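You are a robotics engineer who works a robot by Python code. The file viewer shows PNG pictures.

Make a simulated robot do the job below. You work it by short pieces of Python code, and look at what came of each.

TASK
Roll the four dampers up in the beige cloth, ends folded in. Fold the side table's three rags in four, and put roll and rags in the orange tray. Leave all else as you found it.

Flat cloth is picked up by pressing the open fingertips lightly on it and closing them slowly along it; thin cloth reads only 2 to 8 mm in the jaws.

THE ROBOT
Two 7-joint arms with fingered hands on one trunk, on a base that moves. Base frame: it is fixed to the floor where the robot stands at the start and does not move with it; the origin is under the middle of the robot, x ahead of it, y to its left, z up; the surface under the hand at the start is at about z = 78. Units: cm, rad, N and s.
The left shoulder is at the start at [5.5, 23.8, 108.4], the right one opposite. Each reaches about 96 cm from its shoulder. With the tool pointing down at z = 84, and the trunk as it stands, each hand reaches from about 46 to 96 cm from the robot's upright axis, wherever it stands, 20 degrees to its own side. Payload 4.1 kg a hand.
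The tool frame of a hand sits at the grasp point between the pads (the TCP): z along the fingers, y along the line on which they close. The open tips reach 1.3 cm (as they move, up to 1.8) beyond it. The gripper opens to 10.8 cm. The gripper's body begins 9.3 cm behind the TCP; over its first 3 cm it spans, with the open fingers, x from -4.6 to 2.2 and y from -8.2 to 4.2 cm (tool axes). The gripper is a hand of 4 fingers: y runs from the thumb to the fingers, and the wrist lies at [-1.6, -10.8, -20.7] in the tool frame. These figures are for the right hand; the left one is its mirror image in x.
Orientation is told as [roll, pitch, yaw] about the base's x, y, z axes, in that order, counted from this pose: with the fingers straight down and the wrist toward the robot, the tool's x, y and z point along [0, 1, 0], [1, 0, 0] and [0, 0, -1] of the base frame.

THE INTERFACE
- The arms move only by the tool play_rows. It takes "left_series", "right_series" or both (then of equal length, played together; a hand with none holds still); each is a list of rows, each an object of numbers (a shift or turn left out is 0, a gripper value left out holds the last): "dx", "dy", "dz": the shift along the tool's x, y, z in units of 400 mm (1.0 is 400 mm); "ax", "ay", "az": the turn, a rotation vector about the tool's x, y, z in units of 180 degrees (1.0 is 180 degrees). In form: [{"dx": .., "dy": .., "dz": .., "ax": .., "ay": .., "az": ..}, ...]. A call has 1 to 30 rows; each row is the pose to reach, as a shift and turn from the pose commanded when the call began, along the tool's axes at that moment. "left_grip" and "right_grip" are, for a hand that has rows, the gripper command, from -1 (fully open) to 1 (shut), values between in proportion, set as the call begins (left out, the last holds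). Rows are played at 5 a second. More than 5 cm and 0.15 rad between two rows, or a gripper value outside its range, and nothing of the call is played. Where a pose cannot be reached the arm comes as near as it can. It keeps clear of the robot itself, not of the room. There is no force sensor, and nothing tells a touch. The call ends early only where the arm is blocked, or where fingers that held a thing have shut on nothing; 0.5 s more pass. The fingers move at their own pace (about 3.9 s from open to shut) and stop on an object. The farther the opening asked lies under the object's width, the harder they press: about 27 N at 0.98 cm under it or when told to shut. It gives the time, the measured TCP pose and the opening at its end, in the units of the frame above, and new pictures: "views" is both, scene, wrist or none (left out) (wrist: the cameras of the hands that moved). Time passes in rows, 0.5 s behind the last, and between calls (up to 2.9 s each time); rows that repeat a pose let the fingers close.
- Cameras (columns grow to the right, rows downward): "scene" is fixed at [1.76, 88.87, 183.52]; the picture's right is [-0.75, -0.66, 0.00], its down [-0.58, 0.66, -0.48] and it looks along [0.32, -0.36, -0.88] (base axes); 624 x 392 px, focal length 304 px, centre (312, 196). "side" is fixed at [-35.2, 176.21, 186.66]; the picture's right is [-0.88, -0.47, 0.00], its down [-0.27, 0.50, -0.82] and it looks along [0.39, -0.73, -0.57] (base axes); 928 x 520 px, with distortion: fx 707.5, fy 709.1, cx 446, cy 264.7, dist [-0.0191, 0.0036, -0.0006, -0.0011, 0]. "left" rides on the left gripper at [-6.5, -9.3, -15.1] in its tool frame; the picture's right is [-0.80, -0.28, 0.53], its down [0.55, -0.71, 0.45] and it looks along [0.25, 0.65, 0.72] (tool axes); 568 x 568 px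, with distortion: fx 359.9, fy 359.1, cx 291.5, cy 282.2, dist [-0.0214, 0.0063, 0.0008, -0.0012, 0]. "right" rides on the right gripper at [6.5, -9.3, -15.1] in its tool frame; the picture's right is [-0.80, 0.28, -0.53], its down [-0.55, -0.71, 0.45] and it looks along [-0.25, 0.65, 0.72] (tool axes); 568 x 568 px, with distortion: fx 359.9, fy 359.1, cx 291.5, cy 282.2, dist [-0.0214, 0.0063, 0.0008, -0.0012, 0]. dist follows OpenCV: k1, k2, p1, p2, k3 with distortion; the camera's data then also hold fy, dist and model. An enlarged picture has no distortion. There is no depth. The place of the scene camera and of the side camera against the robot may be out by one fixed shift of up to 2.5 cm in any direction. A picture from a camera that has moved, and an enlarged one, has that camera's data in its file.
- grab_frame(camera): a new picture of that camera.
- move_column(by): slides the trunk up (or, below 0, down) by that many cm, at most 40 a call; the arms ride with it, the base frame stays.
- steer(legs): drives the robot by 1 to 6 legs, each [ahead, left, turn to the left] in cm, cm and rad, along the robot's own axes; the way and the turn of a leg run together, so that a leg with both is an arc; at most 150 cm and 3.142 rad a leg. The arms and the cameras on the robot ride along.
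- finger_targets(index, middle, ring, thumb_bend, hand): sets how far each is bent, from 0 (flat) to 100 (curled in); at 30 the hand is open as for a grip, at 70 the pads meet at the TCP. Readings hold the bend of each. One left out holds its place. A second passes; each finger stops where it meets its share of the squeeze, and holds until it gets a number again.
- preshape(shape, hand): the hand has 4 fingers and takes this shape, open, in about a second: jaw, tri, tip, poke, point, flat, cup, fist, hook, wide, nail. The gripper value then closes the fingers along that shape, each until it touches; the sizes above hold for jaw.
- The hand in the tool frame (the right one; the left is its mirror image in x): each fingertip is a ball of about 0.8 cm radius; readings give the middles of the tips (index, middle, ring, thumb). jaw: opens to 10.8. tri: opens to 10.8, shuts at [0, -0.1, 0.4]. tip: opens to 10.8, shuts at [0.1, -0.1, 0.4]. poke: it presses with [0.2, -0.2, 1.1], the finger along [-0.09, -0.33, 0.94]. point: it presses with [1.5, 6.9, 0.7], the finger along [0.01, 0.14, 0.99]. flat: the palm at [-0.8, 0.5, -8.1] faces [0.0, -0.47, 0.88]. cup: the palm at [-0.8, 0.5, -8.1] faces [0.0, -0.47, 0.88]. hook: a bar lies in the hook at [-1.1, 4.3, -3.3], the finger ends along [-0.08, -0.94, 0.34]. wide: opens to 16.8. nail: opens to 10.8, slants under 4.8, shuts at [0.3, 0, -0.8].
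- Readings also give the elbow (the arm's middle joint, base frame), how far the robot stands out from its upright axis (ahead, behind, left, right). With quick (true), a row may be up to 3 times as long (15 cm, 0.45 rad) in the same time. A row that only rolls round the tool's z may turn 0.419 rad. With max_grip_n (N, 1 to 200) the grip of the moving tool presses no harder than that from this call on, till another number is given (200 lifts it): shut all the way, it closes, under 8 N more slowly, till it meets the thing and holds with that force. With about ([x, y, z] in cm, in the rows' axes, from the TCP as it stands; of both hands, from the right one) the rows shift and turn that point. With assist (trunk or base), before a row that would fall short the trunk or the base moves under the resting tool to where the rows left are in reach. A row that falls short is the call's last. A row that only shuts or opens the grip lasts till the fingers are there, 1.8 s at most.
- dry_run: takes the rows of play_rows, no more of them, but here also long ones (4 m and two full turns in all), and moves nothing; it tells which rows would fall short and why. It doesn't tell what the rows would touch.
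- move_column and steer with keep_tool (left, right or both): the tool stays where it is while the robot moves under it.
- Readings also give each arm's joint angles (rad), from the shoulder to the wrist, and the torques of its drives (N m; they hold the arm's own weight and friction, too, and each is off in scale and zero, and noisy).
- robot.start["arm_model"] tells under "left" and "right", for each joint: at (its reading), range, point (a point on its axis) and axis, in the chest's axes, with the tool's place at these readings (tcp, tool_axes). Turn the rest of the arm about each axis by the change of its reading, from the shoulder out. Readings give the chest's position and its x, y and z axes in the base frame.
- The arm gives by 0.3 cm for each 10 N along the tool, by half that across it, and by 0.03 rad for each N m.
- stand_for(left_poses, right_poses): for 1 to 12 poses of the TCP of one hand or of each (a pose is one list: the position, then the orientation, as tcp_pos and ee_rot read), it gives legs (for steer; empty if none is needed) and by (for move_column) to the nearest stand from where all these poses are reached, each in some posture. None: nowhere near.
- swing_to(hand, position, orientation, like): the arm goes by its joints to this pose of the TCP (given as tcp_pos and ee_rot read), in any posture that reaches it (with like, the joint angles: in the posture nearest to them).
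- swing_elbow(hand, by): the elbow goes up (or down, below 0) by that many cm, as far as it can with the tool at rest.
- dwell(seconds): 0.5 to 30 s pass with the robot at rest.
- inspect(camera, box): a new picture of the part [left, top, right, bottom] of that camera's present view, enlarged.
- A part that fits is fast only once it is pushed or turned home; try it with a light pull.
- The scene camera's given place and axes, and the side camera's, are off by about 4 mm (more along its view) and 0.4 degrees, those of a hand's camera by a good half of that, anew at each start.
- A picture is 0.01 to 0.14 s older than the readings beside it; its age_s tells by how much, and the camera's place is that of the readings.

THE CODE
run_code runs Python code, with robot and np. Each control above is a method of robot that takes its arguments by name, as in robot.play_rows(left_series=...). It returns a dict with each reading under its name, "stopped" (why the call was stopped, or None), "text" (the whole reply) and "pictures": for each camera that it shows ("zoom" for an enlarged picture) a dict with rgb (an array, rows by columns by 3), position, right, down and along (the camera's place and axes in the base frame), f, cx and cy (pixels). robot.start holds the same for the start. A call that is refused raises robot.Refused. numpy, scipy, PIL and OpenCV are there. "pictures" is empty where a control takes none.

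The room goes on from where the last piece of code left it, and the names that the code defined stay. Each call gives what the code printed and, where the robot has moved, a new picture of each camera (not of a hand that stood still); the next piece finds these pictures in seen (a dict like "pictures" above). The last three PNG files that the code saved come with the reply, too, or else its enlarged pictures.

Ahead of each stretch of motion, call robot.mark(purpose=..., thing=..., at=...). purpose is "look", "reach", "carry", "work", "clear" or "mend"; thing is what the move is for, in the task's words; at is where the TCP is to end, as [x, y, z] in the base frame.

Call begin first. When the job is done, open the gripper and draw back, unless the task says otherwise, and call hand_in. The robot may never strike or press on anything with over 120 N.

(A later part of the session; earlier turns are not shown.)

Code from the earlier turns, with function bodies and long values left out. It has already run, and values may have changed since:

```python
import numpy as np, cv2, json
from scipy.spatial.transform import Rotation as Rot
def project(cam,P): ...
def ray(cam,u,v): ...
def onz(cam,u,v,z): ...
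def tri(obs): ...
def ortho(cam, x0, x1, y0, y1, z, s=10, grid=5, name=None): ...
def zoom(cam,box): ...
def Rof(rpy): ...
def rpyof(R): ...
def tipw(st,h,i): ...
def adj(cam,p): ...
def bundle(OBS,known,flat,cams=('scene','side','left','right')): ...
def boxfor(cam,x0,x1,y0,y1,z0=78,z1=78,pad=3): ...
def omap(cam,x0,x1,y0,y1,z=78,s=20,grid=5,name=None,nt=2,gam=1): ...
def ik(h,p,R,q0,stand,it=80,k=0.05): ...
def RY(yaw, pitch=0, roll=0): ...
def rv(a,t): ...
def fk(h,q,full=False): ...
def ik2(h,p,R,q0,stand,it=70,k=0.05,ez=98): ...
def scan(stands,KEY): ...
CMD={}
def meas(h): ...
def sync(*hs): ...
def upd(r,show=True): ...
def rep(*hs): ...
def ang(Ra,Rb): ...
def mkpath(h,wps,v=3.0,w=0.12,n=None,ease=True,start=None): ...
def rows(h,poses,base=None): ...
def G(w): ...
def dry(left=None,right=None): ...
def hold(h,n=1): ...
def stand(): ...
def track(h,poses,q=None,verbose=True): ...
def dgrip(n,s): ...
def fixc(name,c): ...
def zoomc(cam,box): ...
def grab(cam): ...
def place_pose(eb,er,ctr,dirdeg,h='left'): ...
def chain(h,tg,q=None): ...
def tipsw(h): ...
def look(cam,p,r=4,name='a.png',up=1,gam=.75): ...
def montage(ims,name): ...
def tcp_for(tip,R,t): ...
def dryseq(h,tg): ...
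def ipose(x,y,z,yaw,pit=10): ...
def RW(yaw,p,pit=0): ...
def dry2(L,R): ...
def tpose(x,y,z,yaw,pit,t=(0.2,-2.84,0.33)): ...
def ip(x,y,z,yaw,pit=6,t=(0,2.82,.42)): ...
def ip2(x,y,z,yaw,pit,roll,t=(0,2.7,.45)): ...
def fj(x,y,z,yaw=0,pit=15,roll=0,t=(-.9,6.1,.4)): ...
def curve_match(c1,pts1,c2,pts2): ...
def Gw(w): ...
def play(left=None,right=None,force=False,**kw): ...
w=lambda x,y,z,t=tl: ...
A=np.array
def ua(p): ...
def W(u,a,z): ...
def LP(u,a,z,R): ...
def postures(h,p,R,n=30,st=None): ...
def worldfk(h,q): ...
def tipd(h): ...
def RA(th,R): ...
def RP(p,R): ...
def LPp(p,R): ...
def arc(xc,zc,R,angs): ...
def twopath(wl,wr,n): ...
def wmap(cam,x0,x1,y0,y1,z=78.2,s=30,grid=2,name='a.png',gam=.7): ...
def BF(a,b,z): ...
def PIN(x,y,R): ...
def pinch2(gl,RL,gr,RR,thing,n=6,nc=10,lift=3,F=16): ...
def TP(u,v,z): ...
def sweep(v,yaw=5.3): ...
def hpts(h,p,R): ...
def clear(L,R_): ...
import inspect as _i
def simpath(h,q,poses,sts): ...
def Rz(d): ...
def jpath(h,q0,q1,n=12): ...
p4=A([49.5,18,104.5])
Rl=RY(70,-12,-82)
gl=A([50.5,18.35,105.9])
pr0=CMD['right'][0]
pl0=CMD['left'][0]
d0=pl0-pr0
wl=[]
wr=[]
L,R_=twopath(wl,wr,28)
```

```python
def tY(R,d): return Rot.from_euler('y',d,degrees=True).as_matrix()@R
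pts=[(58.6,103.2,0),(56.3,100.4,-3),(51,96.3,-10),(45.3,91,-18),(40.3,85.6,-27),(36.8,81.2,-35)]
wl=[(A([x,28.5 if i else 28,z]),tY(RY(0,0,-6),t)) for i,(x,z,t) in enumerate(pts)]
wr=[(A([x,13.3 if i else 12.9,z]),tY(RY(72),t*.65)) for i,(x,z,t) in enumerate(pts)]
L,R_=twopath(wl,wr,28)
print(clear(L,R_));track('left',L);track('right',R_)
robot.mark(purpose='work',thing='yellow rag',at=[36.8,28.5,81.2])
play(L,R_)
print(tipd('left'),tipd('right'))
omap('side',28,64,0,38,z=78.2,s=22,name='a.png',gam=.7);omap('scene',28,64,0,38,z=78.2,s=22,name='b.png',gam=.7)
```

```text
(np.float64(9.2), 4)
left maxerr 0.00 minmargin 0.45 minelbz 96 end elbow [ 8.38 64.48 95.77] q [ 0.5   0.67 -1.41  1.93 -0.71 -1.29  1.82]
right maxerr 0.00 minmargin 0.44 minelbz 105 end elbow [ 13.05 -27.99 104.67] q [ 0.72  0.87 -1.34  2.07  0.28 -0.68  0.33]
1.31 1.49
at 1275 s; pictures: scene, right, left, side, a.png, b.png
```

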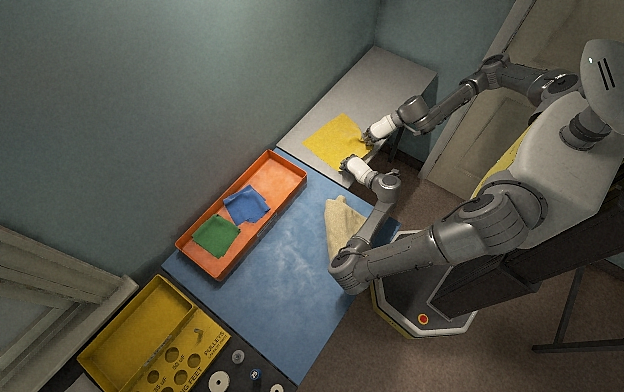

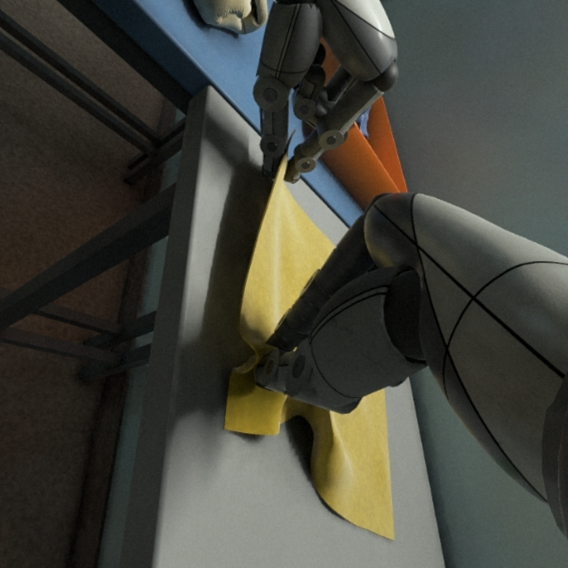

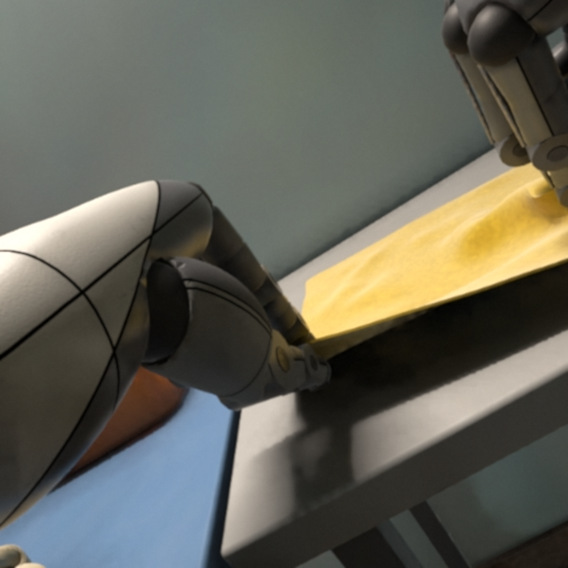

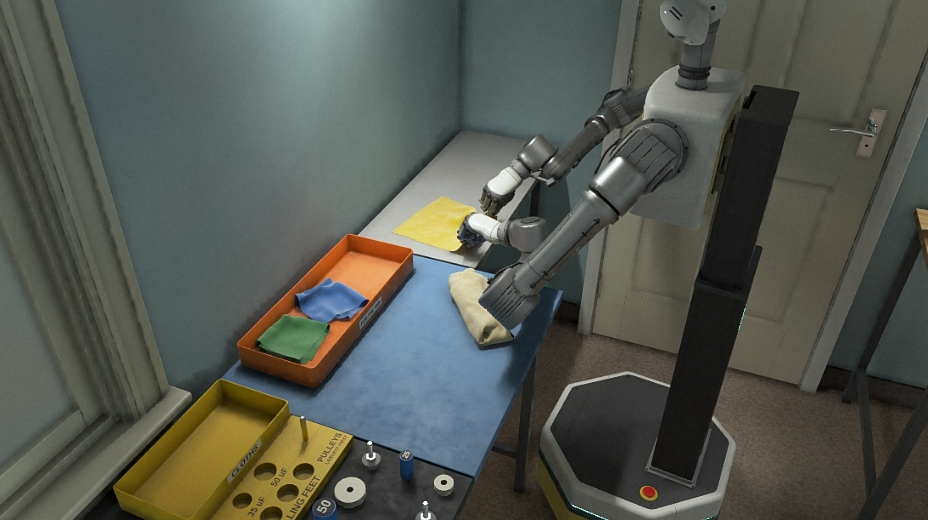

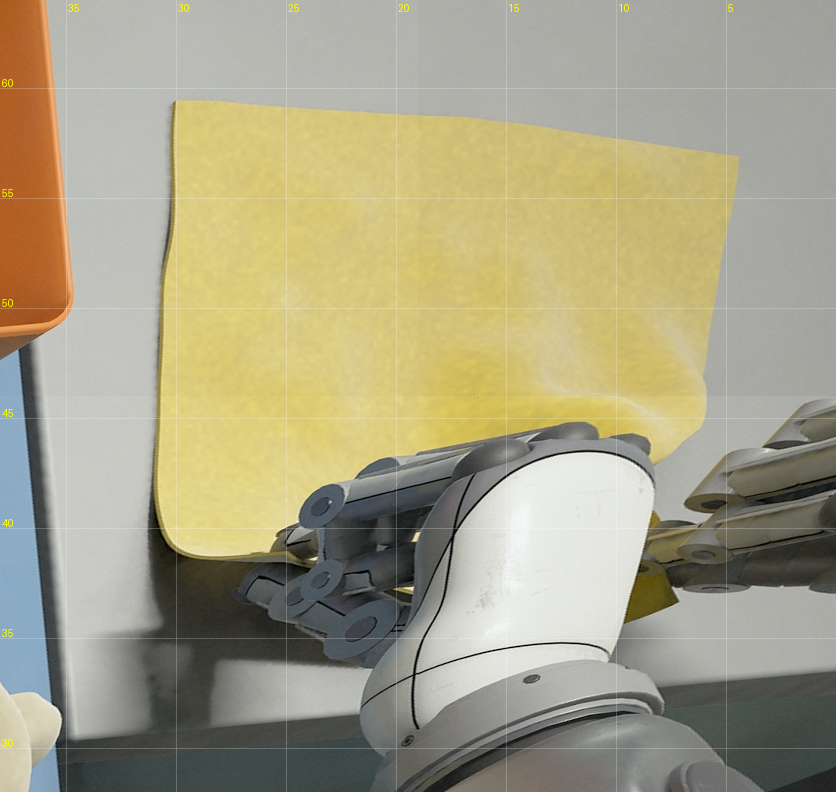

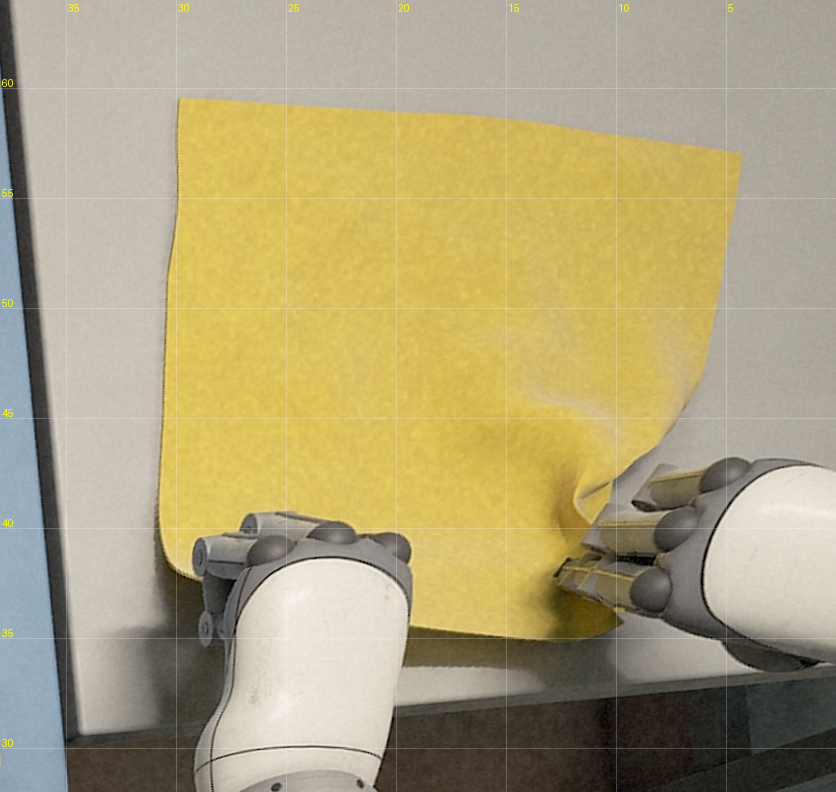

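```python
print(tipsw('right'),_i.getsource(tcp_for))
Rs=RY(60,-20)
def tcpT(pt,R,ty): return A(pt)-R@A([-0.05,ty,0.33])
p1=tcpT([36.4,12.2,79.0],Rs,-1.0)
robot.mark(purpose='work',thing='yellow rag',at=list(p1))
R_=mkpath('right',[(p1,Rs)],n=6)
play(None,R_)
print(tipsw('right'),tipd('right'))
look('right',[36,11,79],r=7,name='a.png',gam=.6);look('scene',[38,11,79],r=9,name='b.png',gam=.7,up=2)
```

```text
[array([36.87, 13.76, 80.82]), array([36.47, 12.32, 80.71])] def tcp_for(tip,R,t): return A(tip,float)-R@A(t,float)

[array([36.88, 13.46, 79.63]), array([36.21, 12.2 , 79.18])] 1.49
at 1277 s; pictures: scene, right, side, a.png, b.png
```

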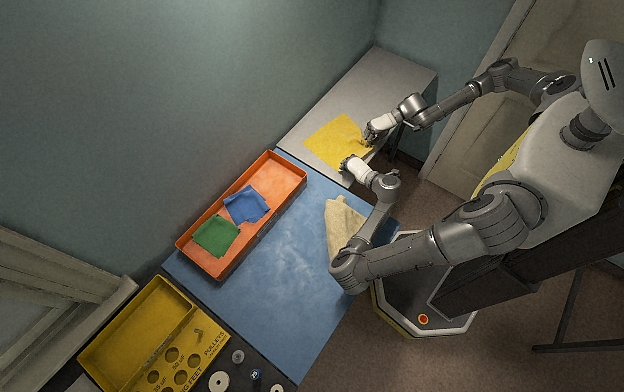

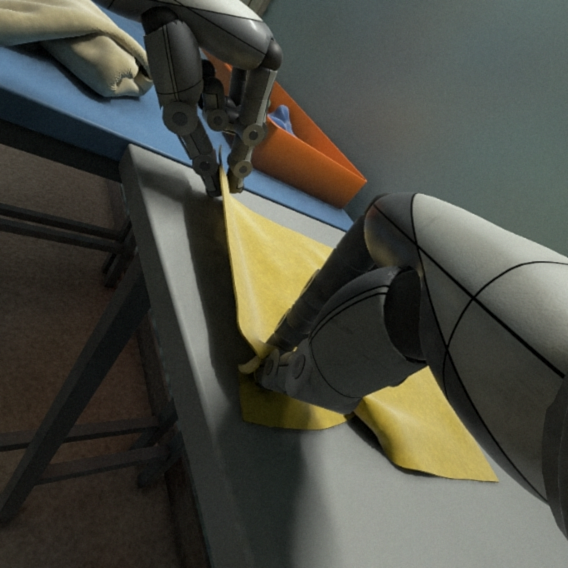

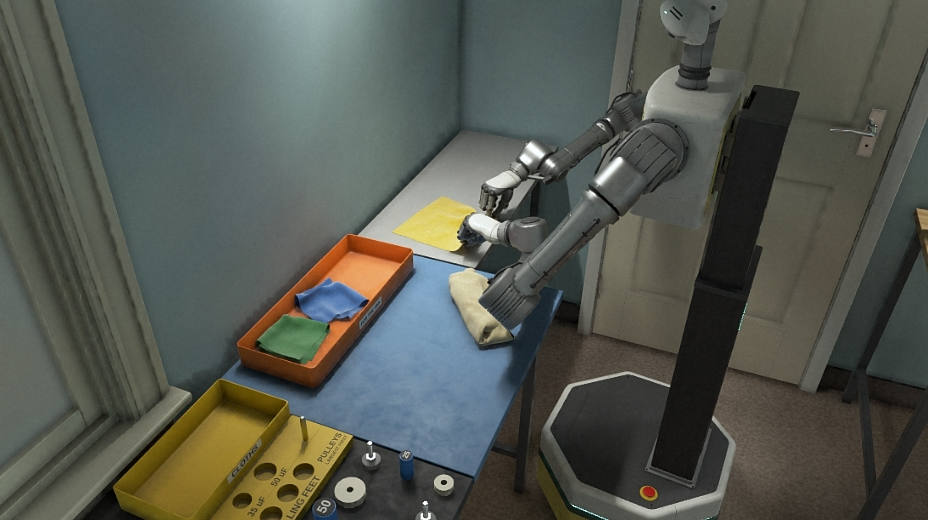

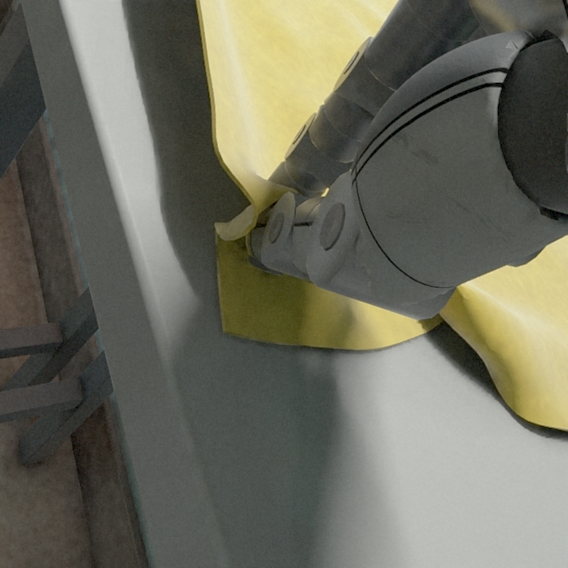

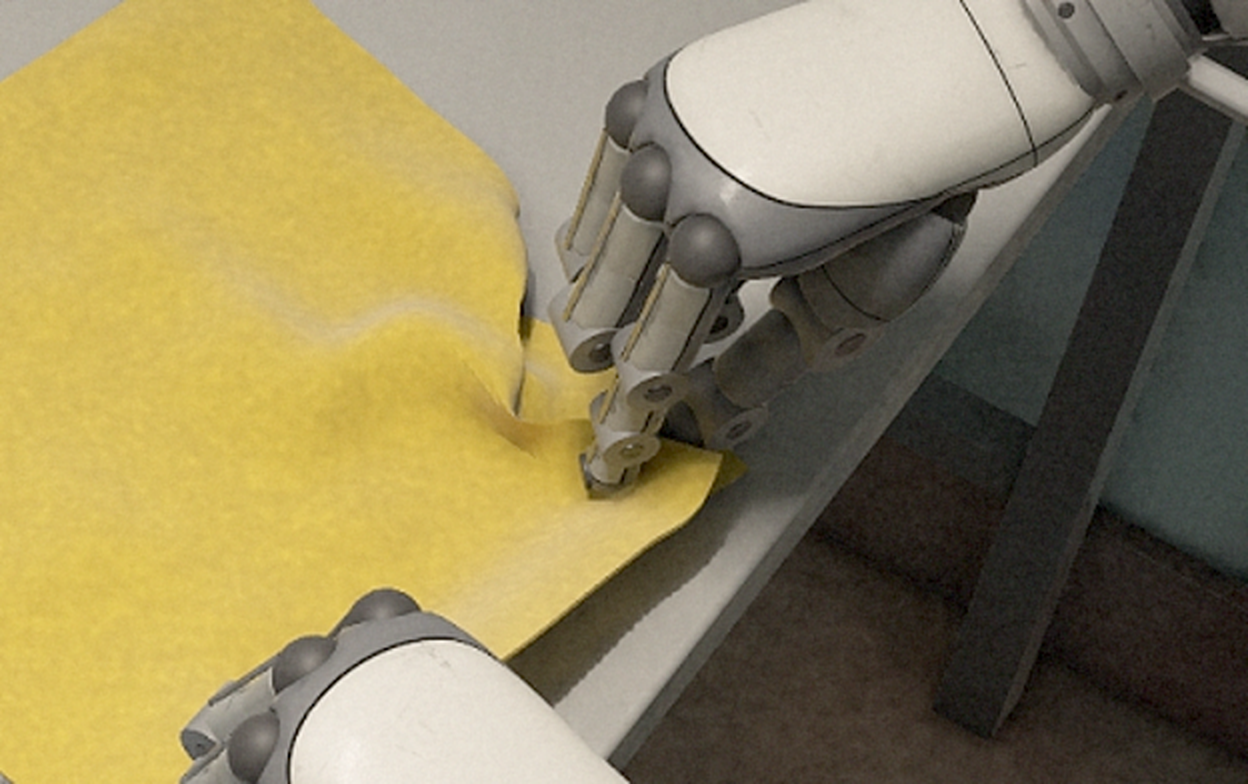

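```python
n=10;R_=[]
for i in range(1,n+1):
    s=(1-np.cos(np.pi*i/n))/2;ty=-1.0-1.65*min(1,i/6)
    pt=A([36.3,12.2,78.9])+s*A([-1.8,-3.6,0])
    R_.append((tcpT(pt,Rs,ty),Rs))
play(None,R_,rw=3.5)
print(tipsw('right'),tipd('right'),tipd('left'))
look('right',[36,11,79],r=9,name='a.png',gam=.6);omap('scene',28,64,0,38,z=78.2,s=22,name='b.png',gam=.7)
```

```text
[array([37.03, 12.87, 80.81]), array([34.75,  8.53, 79.17])] 5.16 1.31
at 1280 s; pictures: scene, right, side, a.png, b.png
```

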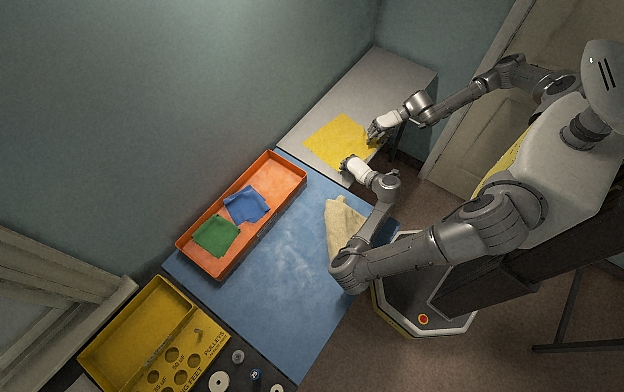

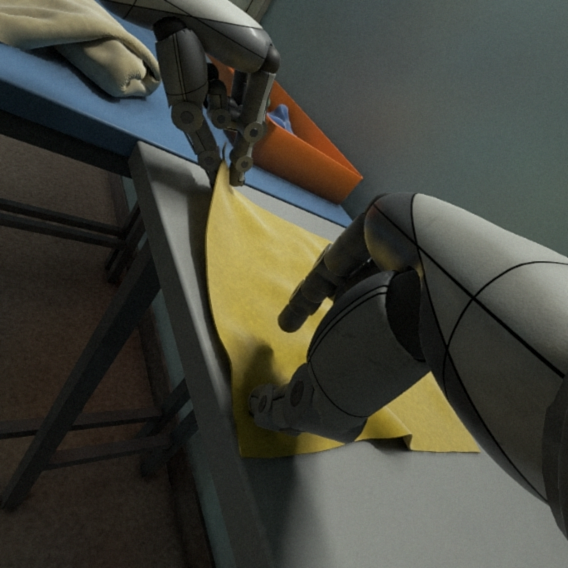

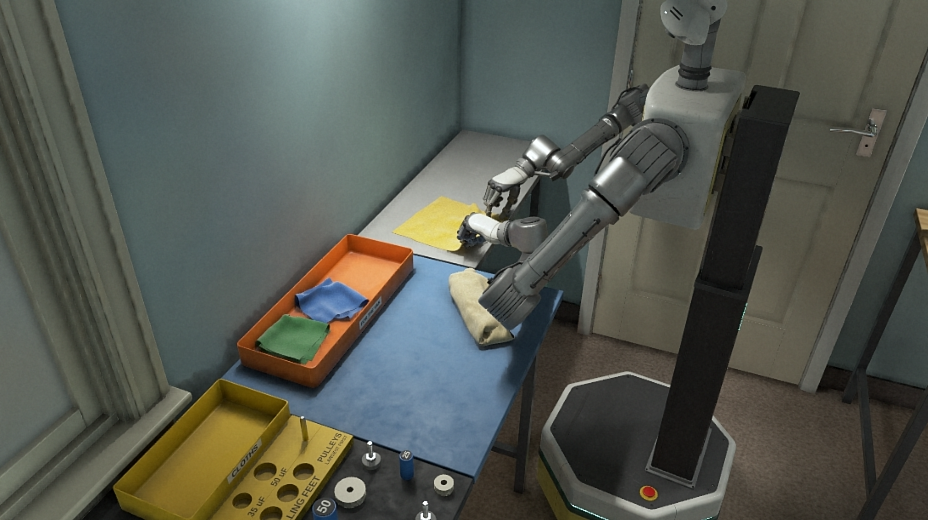

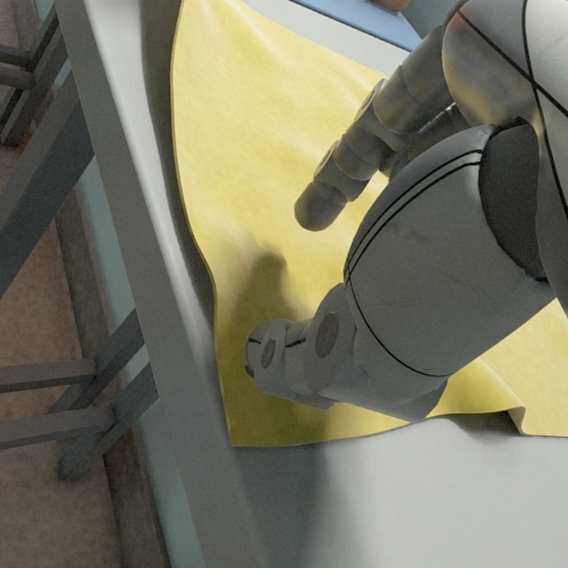

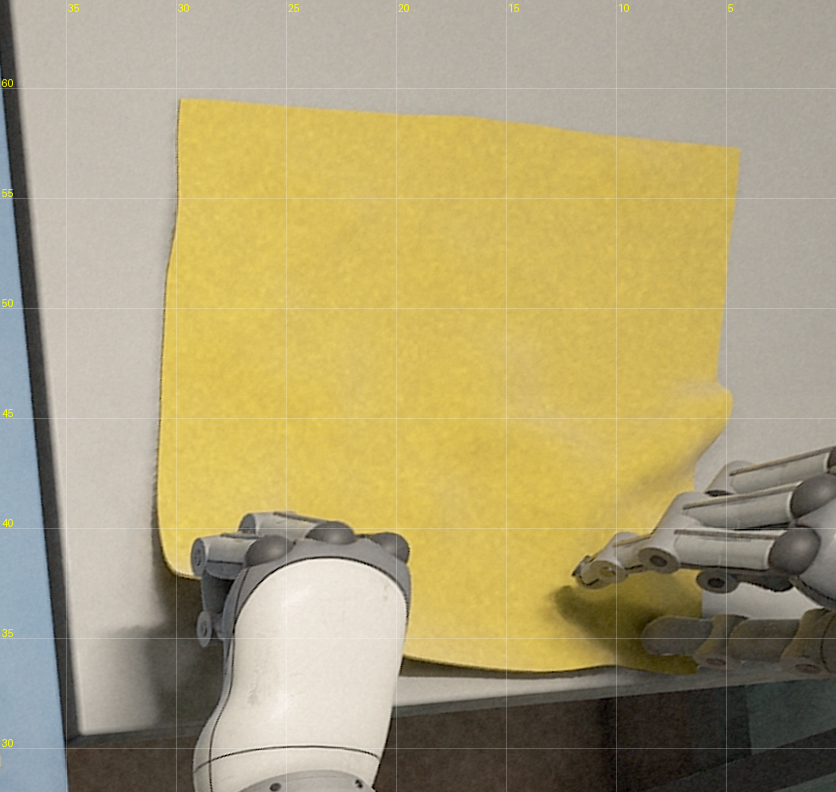

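```python
robot.mark(purpose='clear',thing='yellow rag',at=[34,28.5,84])
play(hold('left',3),lw=2.5)
robot.mark(purpose='reach',thing='yellow rag',at=[46.6,28.6,83.5])
pr=CMD['right'][0]
L,R_=twopath([(A([33.8,28.7,82.3]),RY(0,-33,-5)),(A([35,29,86.5]),RY(0,-22,-3)),(A([42,29,86.5]),RY(-2,-8)),(A([46.6,28.6,83.5]),RY(-2))],
             [(pr+[0,0,2.5],RY(56,-17)),(pr+[2.5,-1.5,5.5],RY(38,-10)),(A([42.5,8,85.5]),RY(12,-3)),(A([45.4,7.9,83.5]),RY(-2))],17)
print(clear(L,R_))
play(L,R_,lw=4.2,rw=4.2)
omap('side',28,64,0,38,z=78.2,s=22,name='a.png',gam=.7)
wmap('left',30,62,14,36,s=28,name='b.png');wmap('right',30,62,-2,20,s=28,name='c.png')
```

```text
(np.float64(2.7), 16)
at 1286 s; pictures: scene, right, left, side, a.png, b.png, c.png
```

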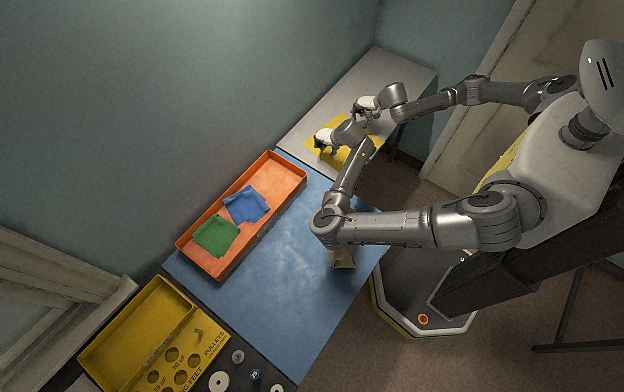

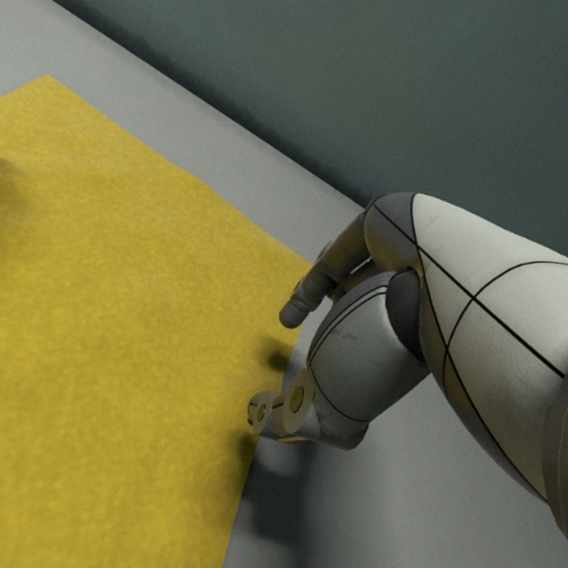

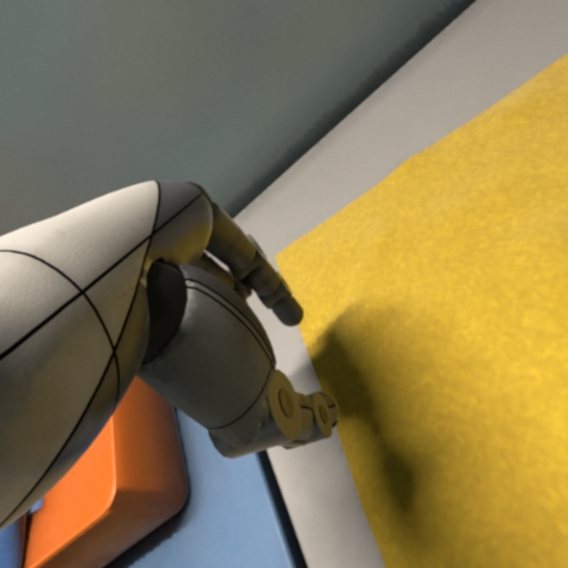

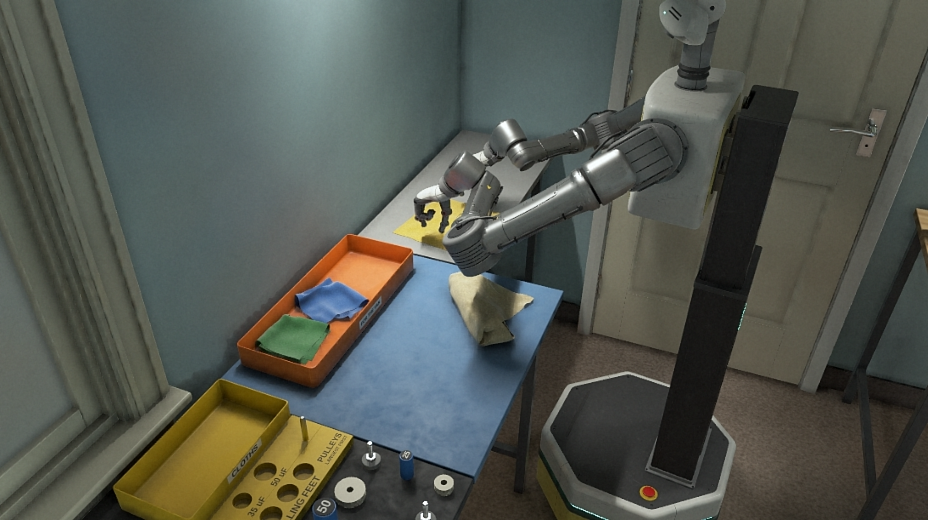

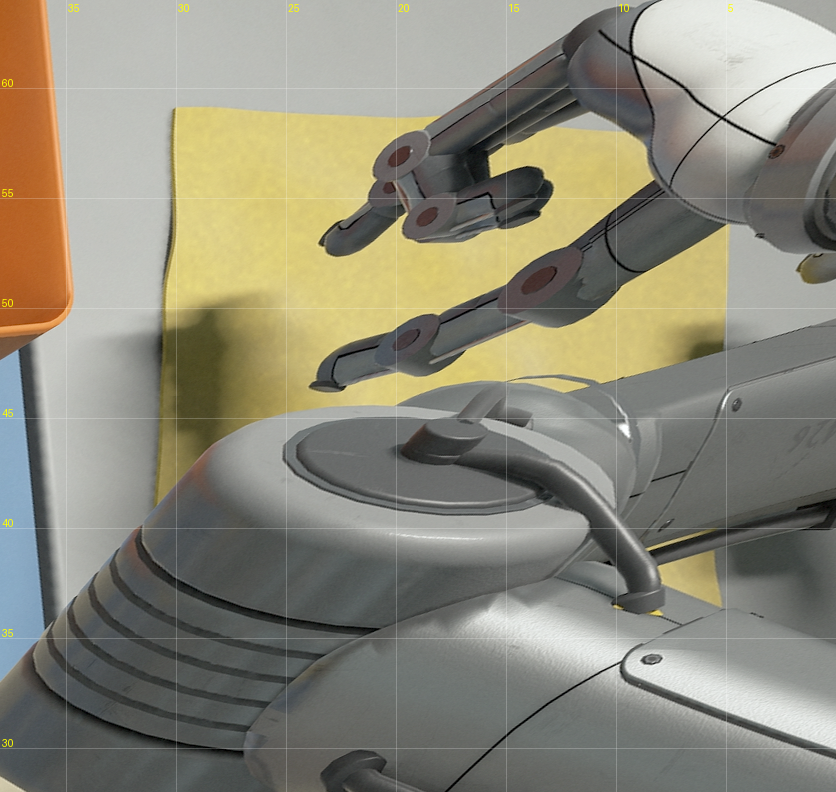

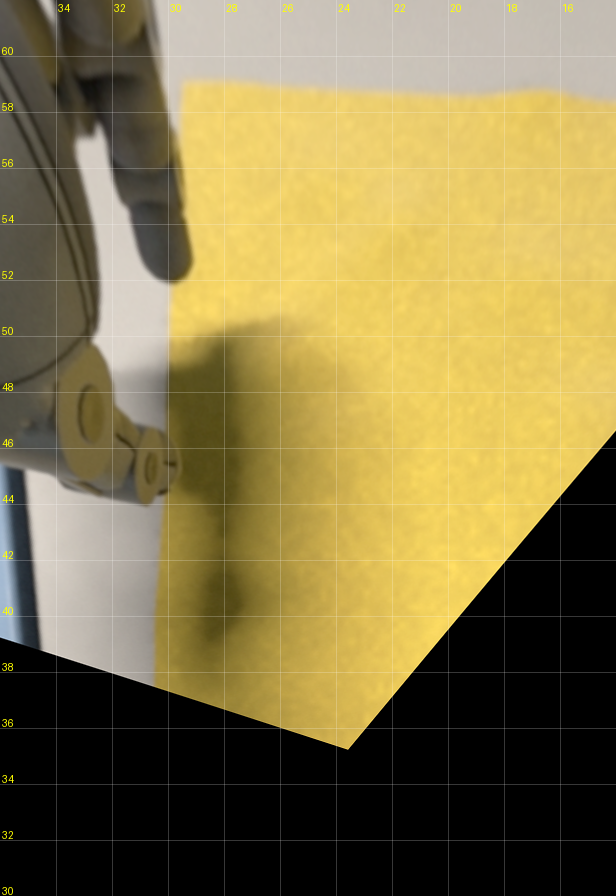

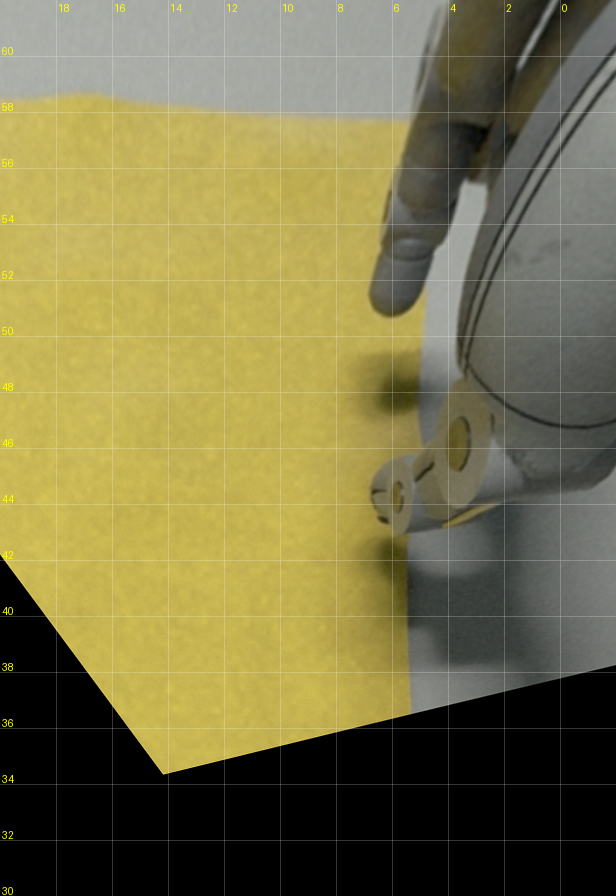

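```python
omap('scene',28,64,0,38,z=78.2,s=22,name='a.png',gam=.7);rep()
```

```text
left [46.54 28.67 83.45] cmd [46.6 28.6 83.5] rpy [ 0.    0.11 -1.72] w 4.22 elb [18.8, 60.3, 103.2] 
   tips [[0.01, 2.96, 0.4], [0.85, -0.35, -5.1], [2.77, -0.81, -6.0], [0.28, -2.88, 0.32]] 
   q [0.843, 0.614, -1.175, 1.833, 0.372, -1.367, 1.342] tq [20.38, 4.61, 6.85, 5.05, -2.01, 0.29, -0.02]
right [45.41  7.88 83.48] cmd [45.4  7.9 83.5] rpy [ 0.11  0.   -2.18] w 4.38 elb [14.4, -20.6, 99.4] 
   tips [[-0.03, 2.92, 0.37], [-0.98, -0.44, -5.12], [-2.73, -0.77, -6.06], [-0.19, -3.08, 0.3]] 
   q [0.675, 0.628, -0.986, 1.897, 0.3, -1.438, 1.23] tq [19.8, 6.2, 9.75, 6.25, -1.35, 0.25, -0.21]
at 1286 s; pictures: a.png
```

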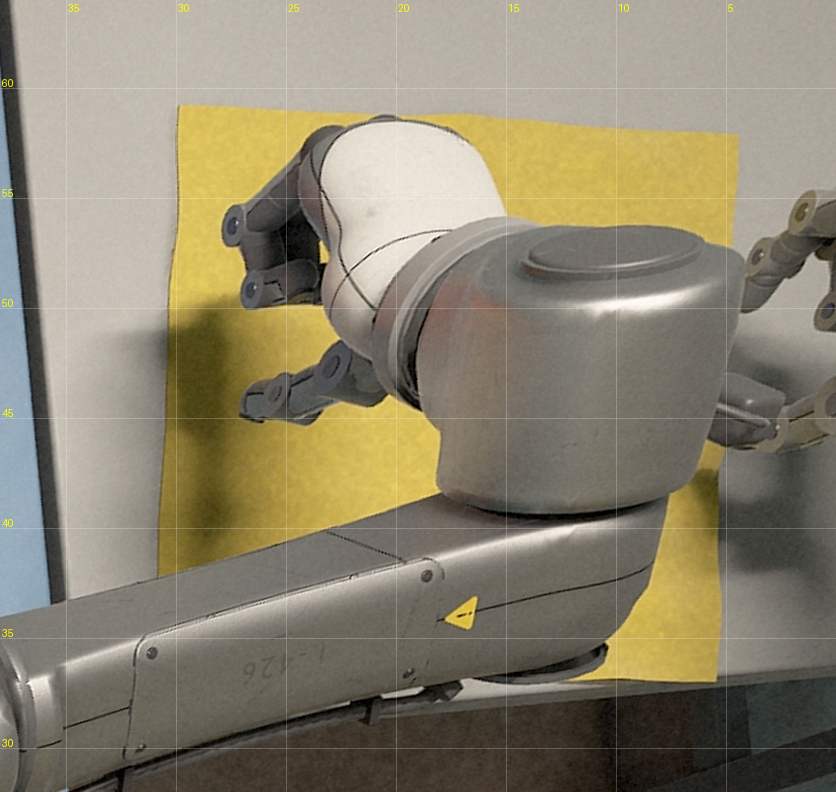

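```python
gl=A([46.95,28.0,78.9]);gr=A([45.85,7.25,78.9]);RL=RY(-3);RR_=RY(-3)
robot.mark(purpose='reach',thing='yellow rag',at=list(gl))
play(mkpath('left',[(gl,RL)],n=6),mkpath('right',[(gr,RR_)],n=6),lw=4.4,rw=4.4)
print(tipsw('left'),tipsw('right'))
play(hold('left',13),hold('right',13),left_grip=1,right_grip=1,max_grip_n=7)
print(tipd('left'),tipd('right'))
look('right',gr+[0,0,1],r=7,name='a.png',gam=.7);look('left',gl+[0,0,1],r=7,name='b.png',gam=.7)
```

```text
[array([49.86, 28.01, 78.97]), array([43.95, 28.61, 79.07])] [array([48.8 ,  7.11, 79.03]), array([42.75,  7.11, 79.06])]
1.94 1.63
at 1293 s; pictures: scene, right, left, side, a.png, b.png
```

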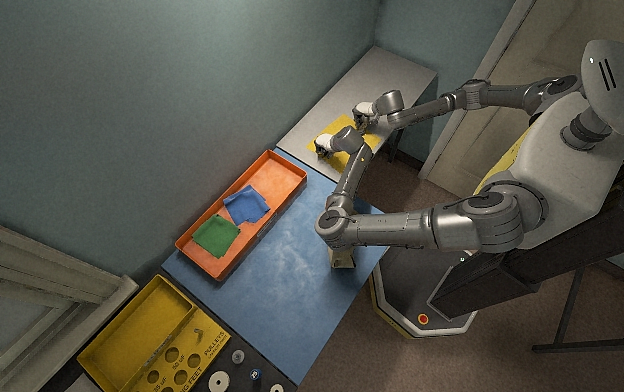

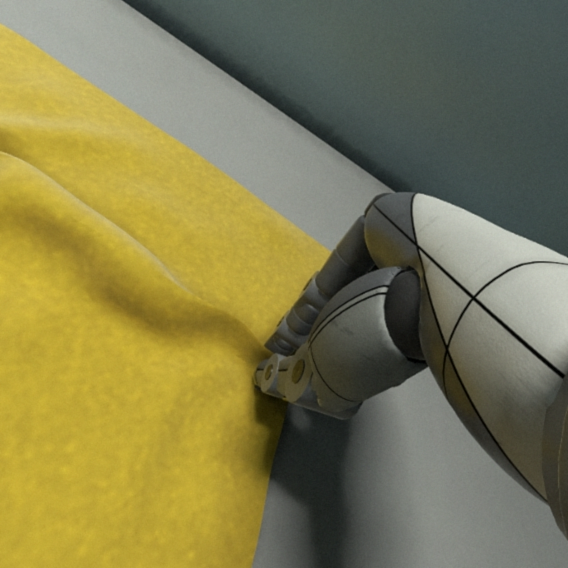

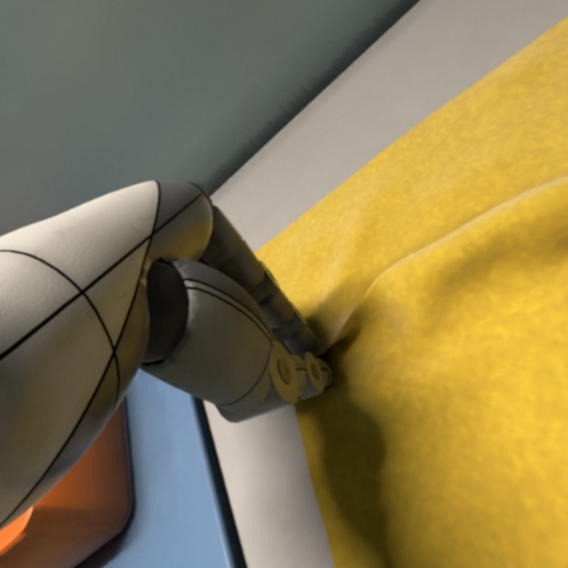

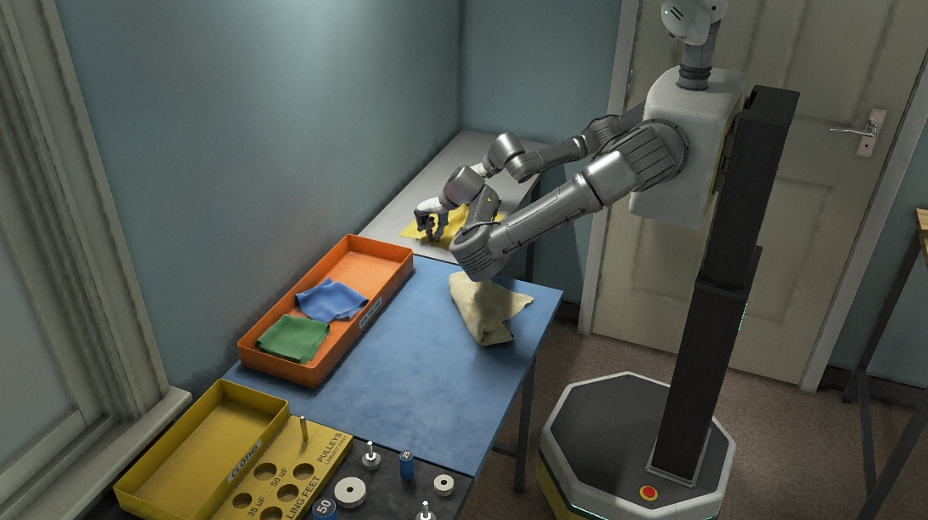

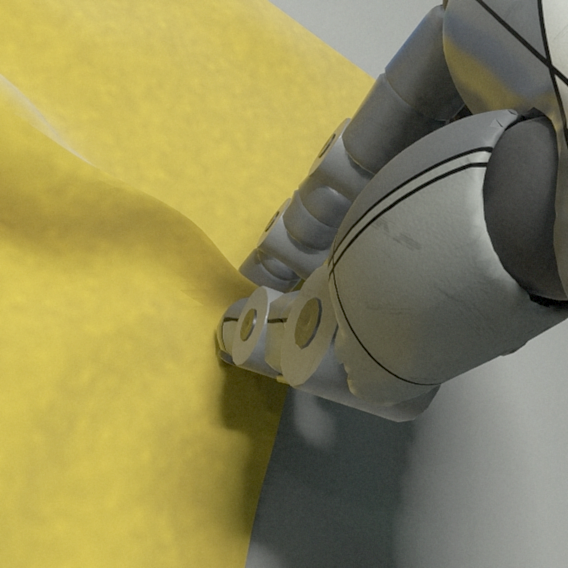

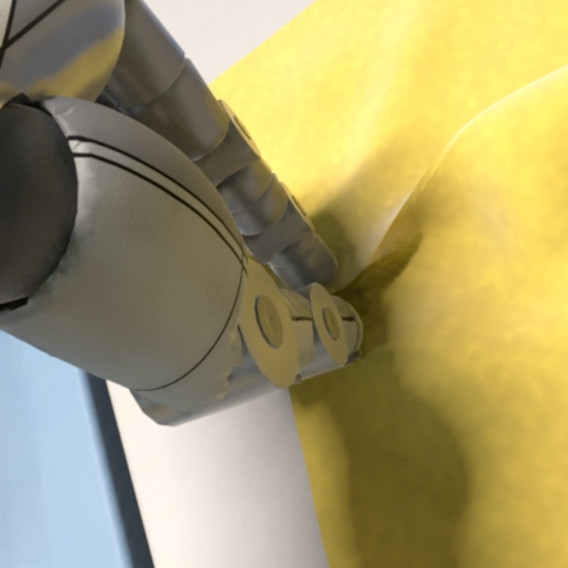

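```python
robot.mark(purpose='work',thing='yellow rag',at=[51,29.4,94.5])
L,R_=twopath([(gl+[0,0,3.5],RL),(A([47.5,28.3,89]),RY(-2)),(A([51,29.4,94.5]),RY(0))],[(gr+[0,0,3.5],RR_),(A([46.7,7.5,89]),RY(-2)),(A([51,8.55,94.5]),RY(0))],17)
play(hold('left',2)+L,hold('right',2)+R_,left_grip=1,right_grip=1,max_grip_n=16)
print(tipd('left'),tipd('right'))
look('side',[51,19,87],r=13,name='a.png',gam=.7);look('right',[51,16,84],r=14,name='b.png',gam=.6);look('left',[51,22,84],r=14,name='c.png',gam=.7)
```

```text
1.43 1.53
at 1298 s; pictures: scene, right, left, side, a.png, b.png, c.png
```

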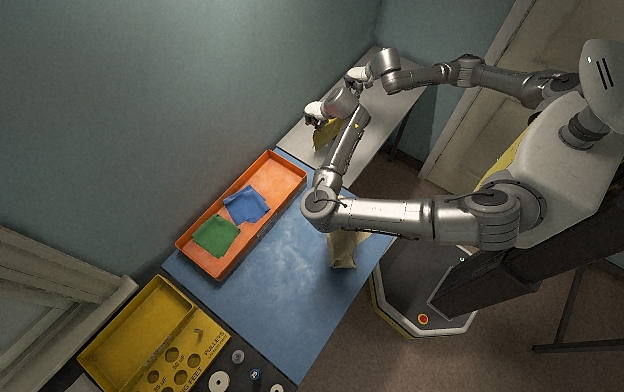

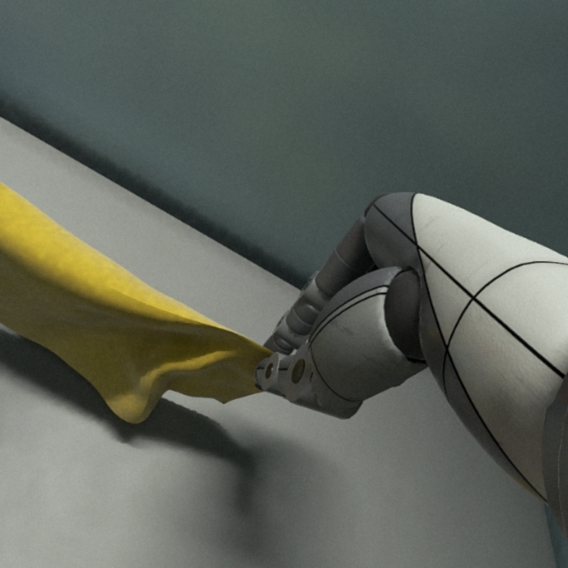

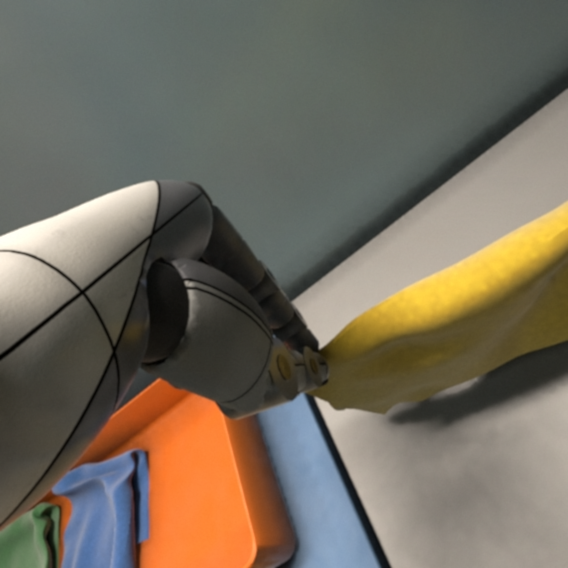

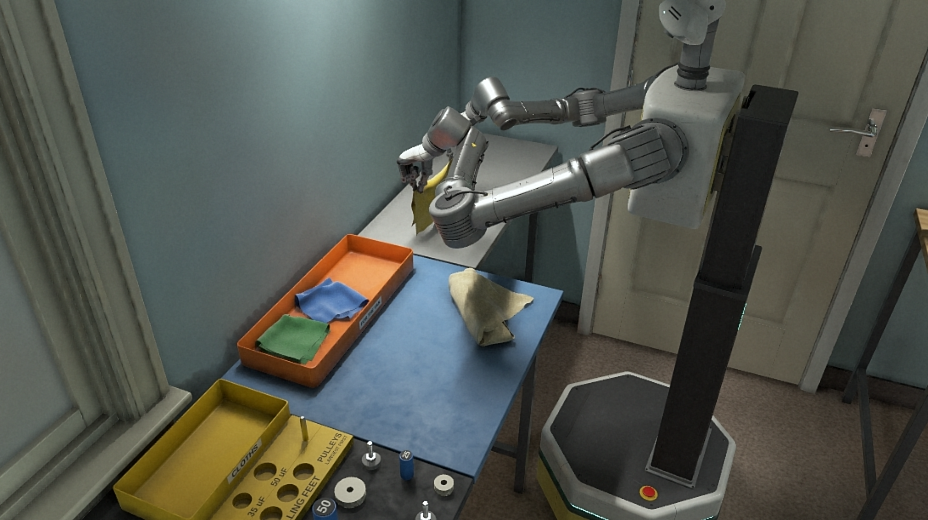

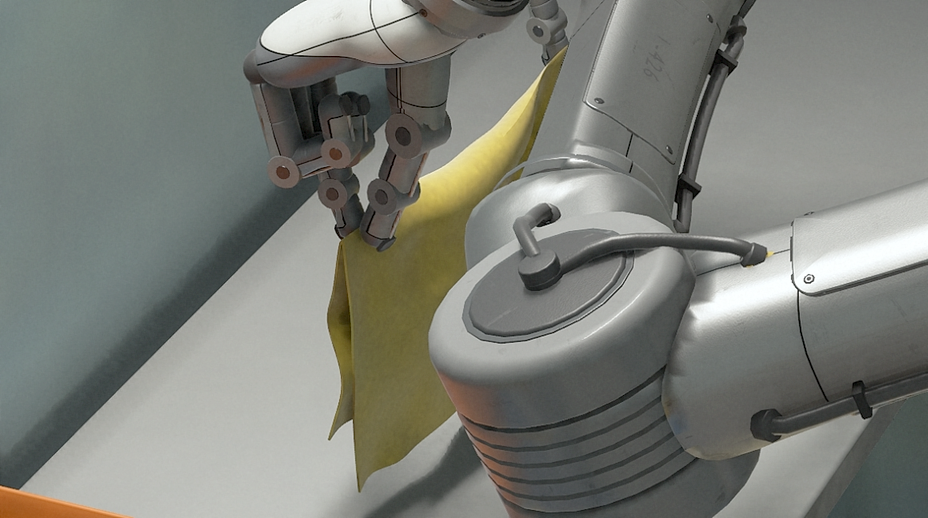

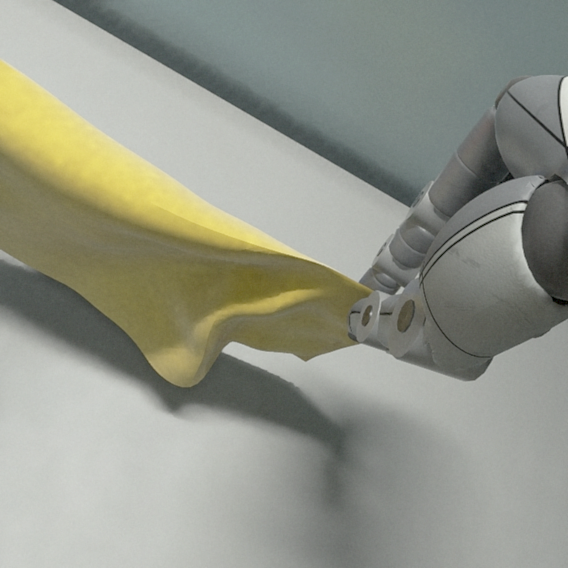

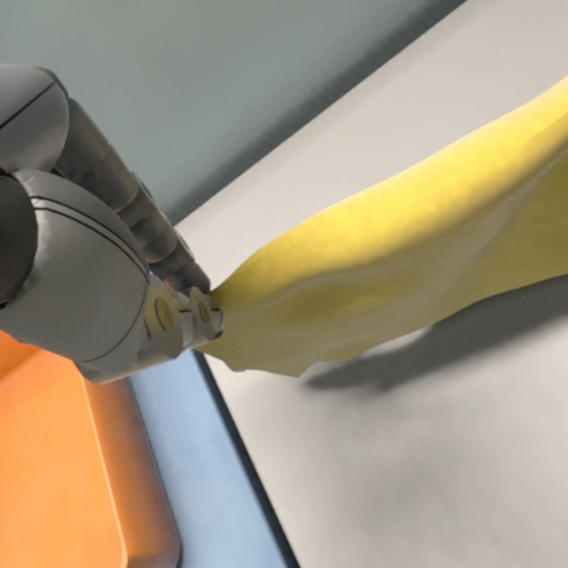

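```python
zs=look('side',[51,29,85],r=6,name='a.png',gam=.6);zc=look('scene',[51,24,84],r=10,name='b.png',gam=.6,up=2);zl=look('left',[51,29,82],r=7,name='c.png',gam=.7)
```

```text
at 1302 s; pictures: a.png, b.png, c.png
```

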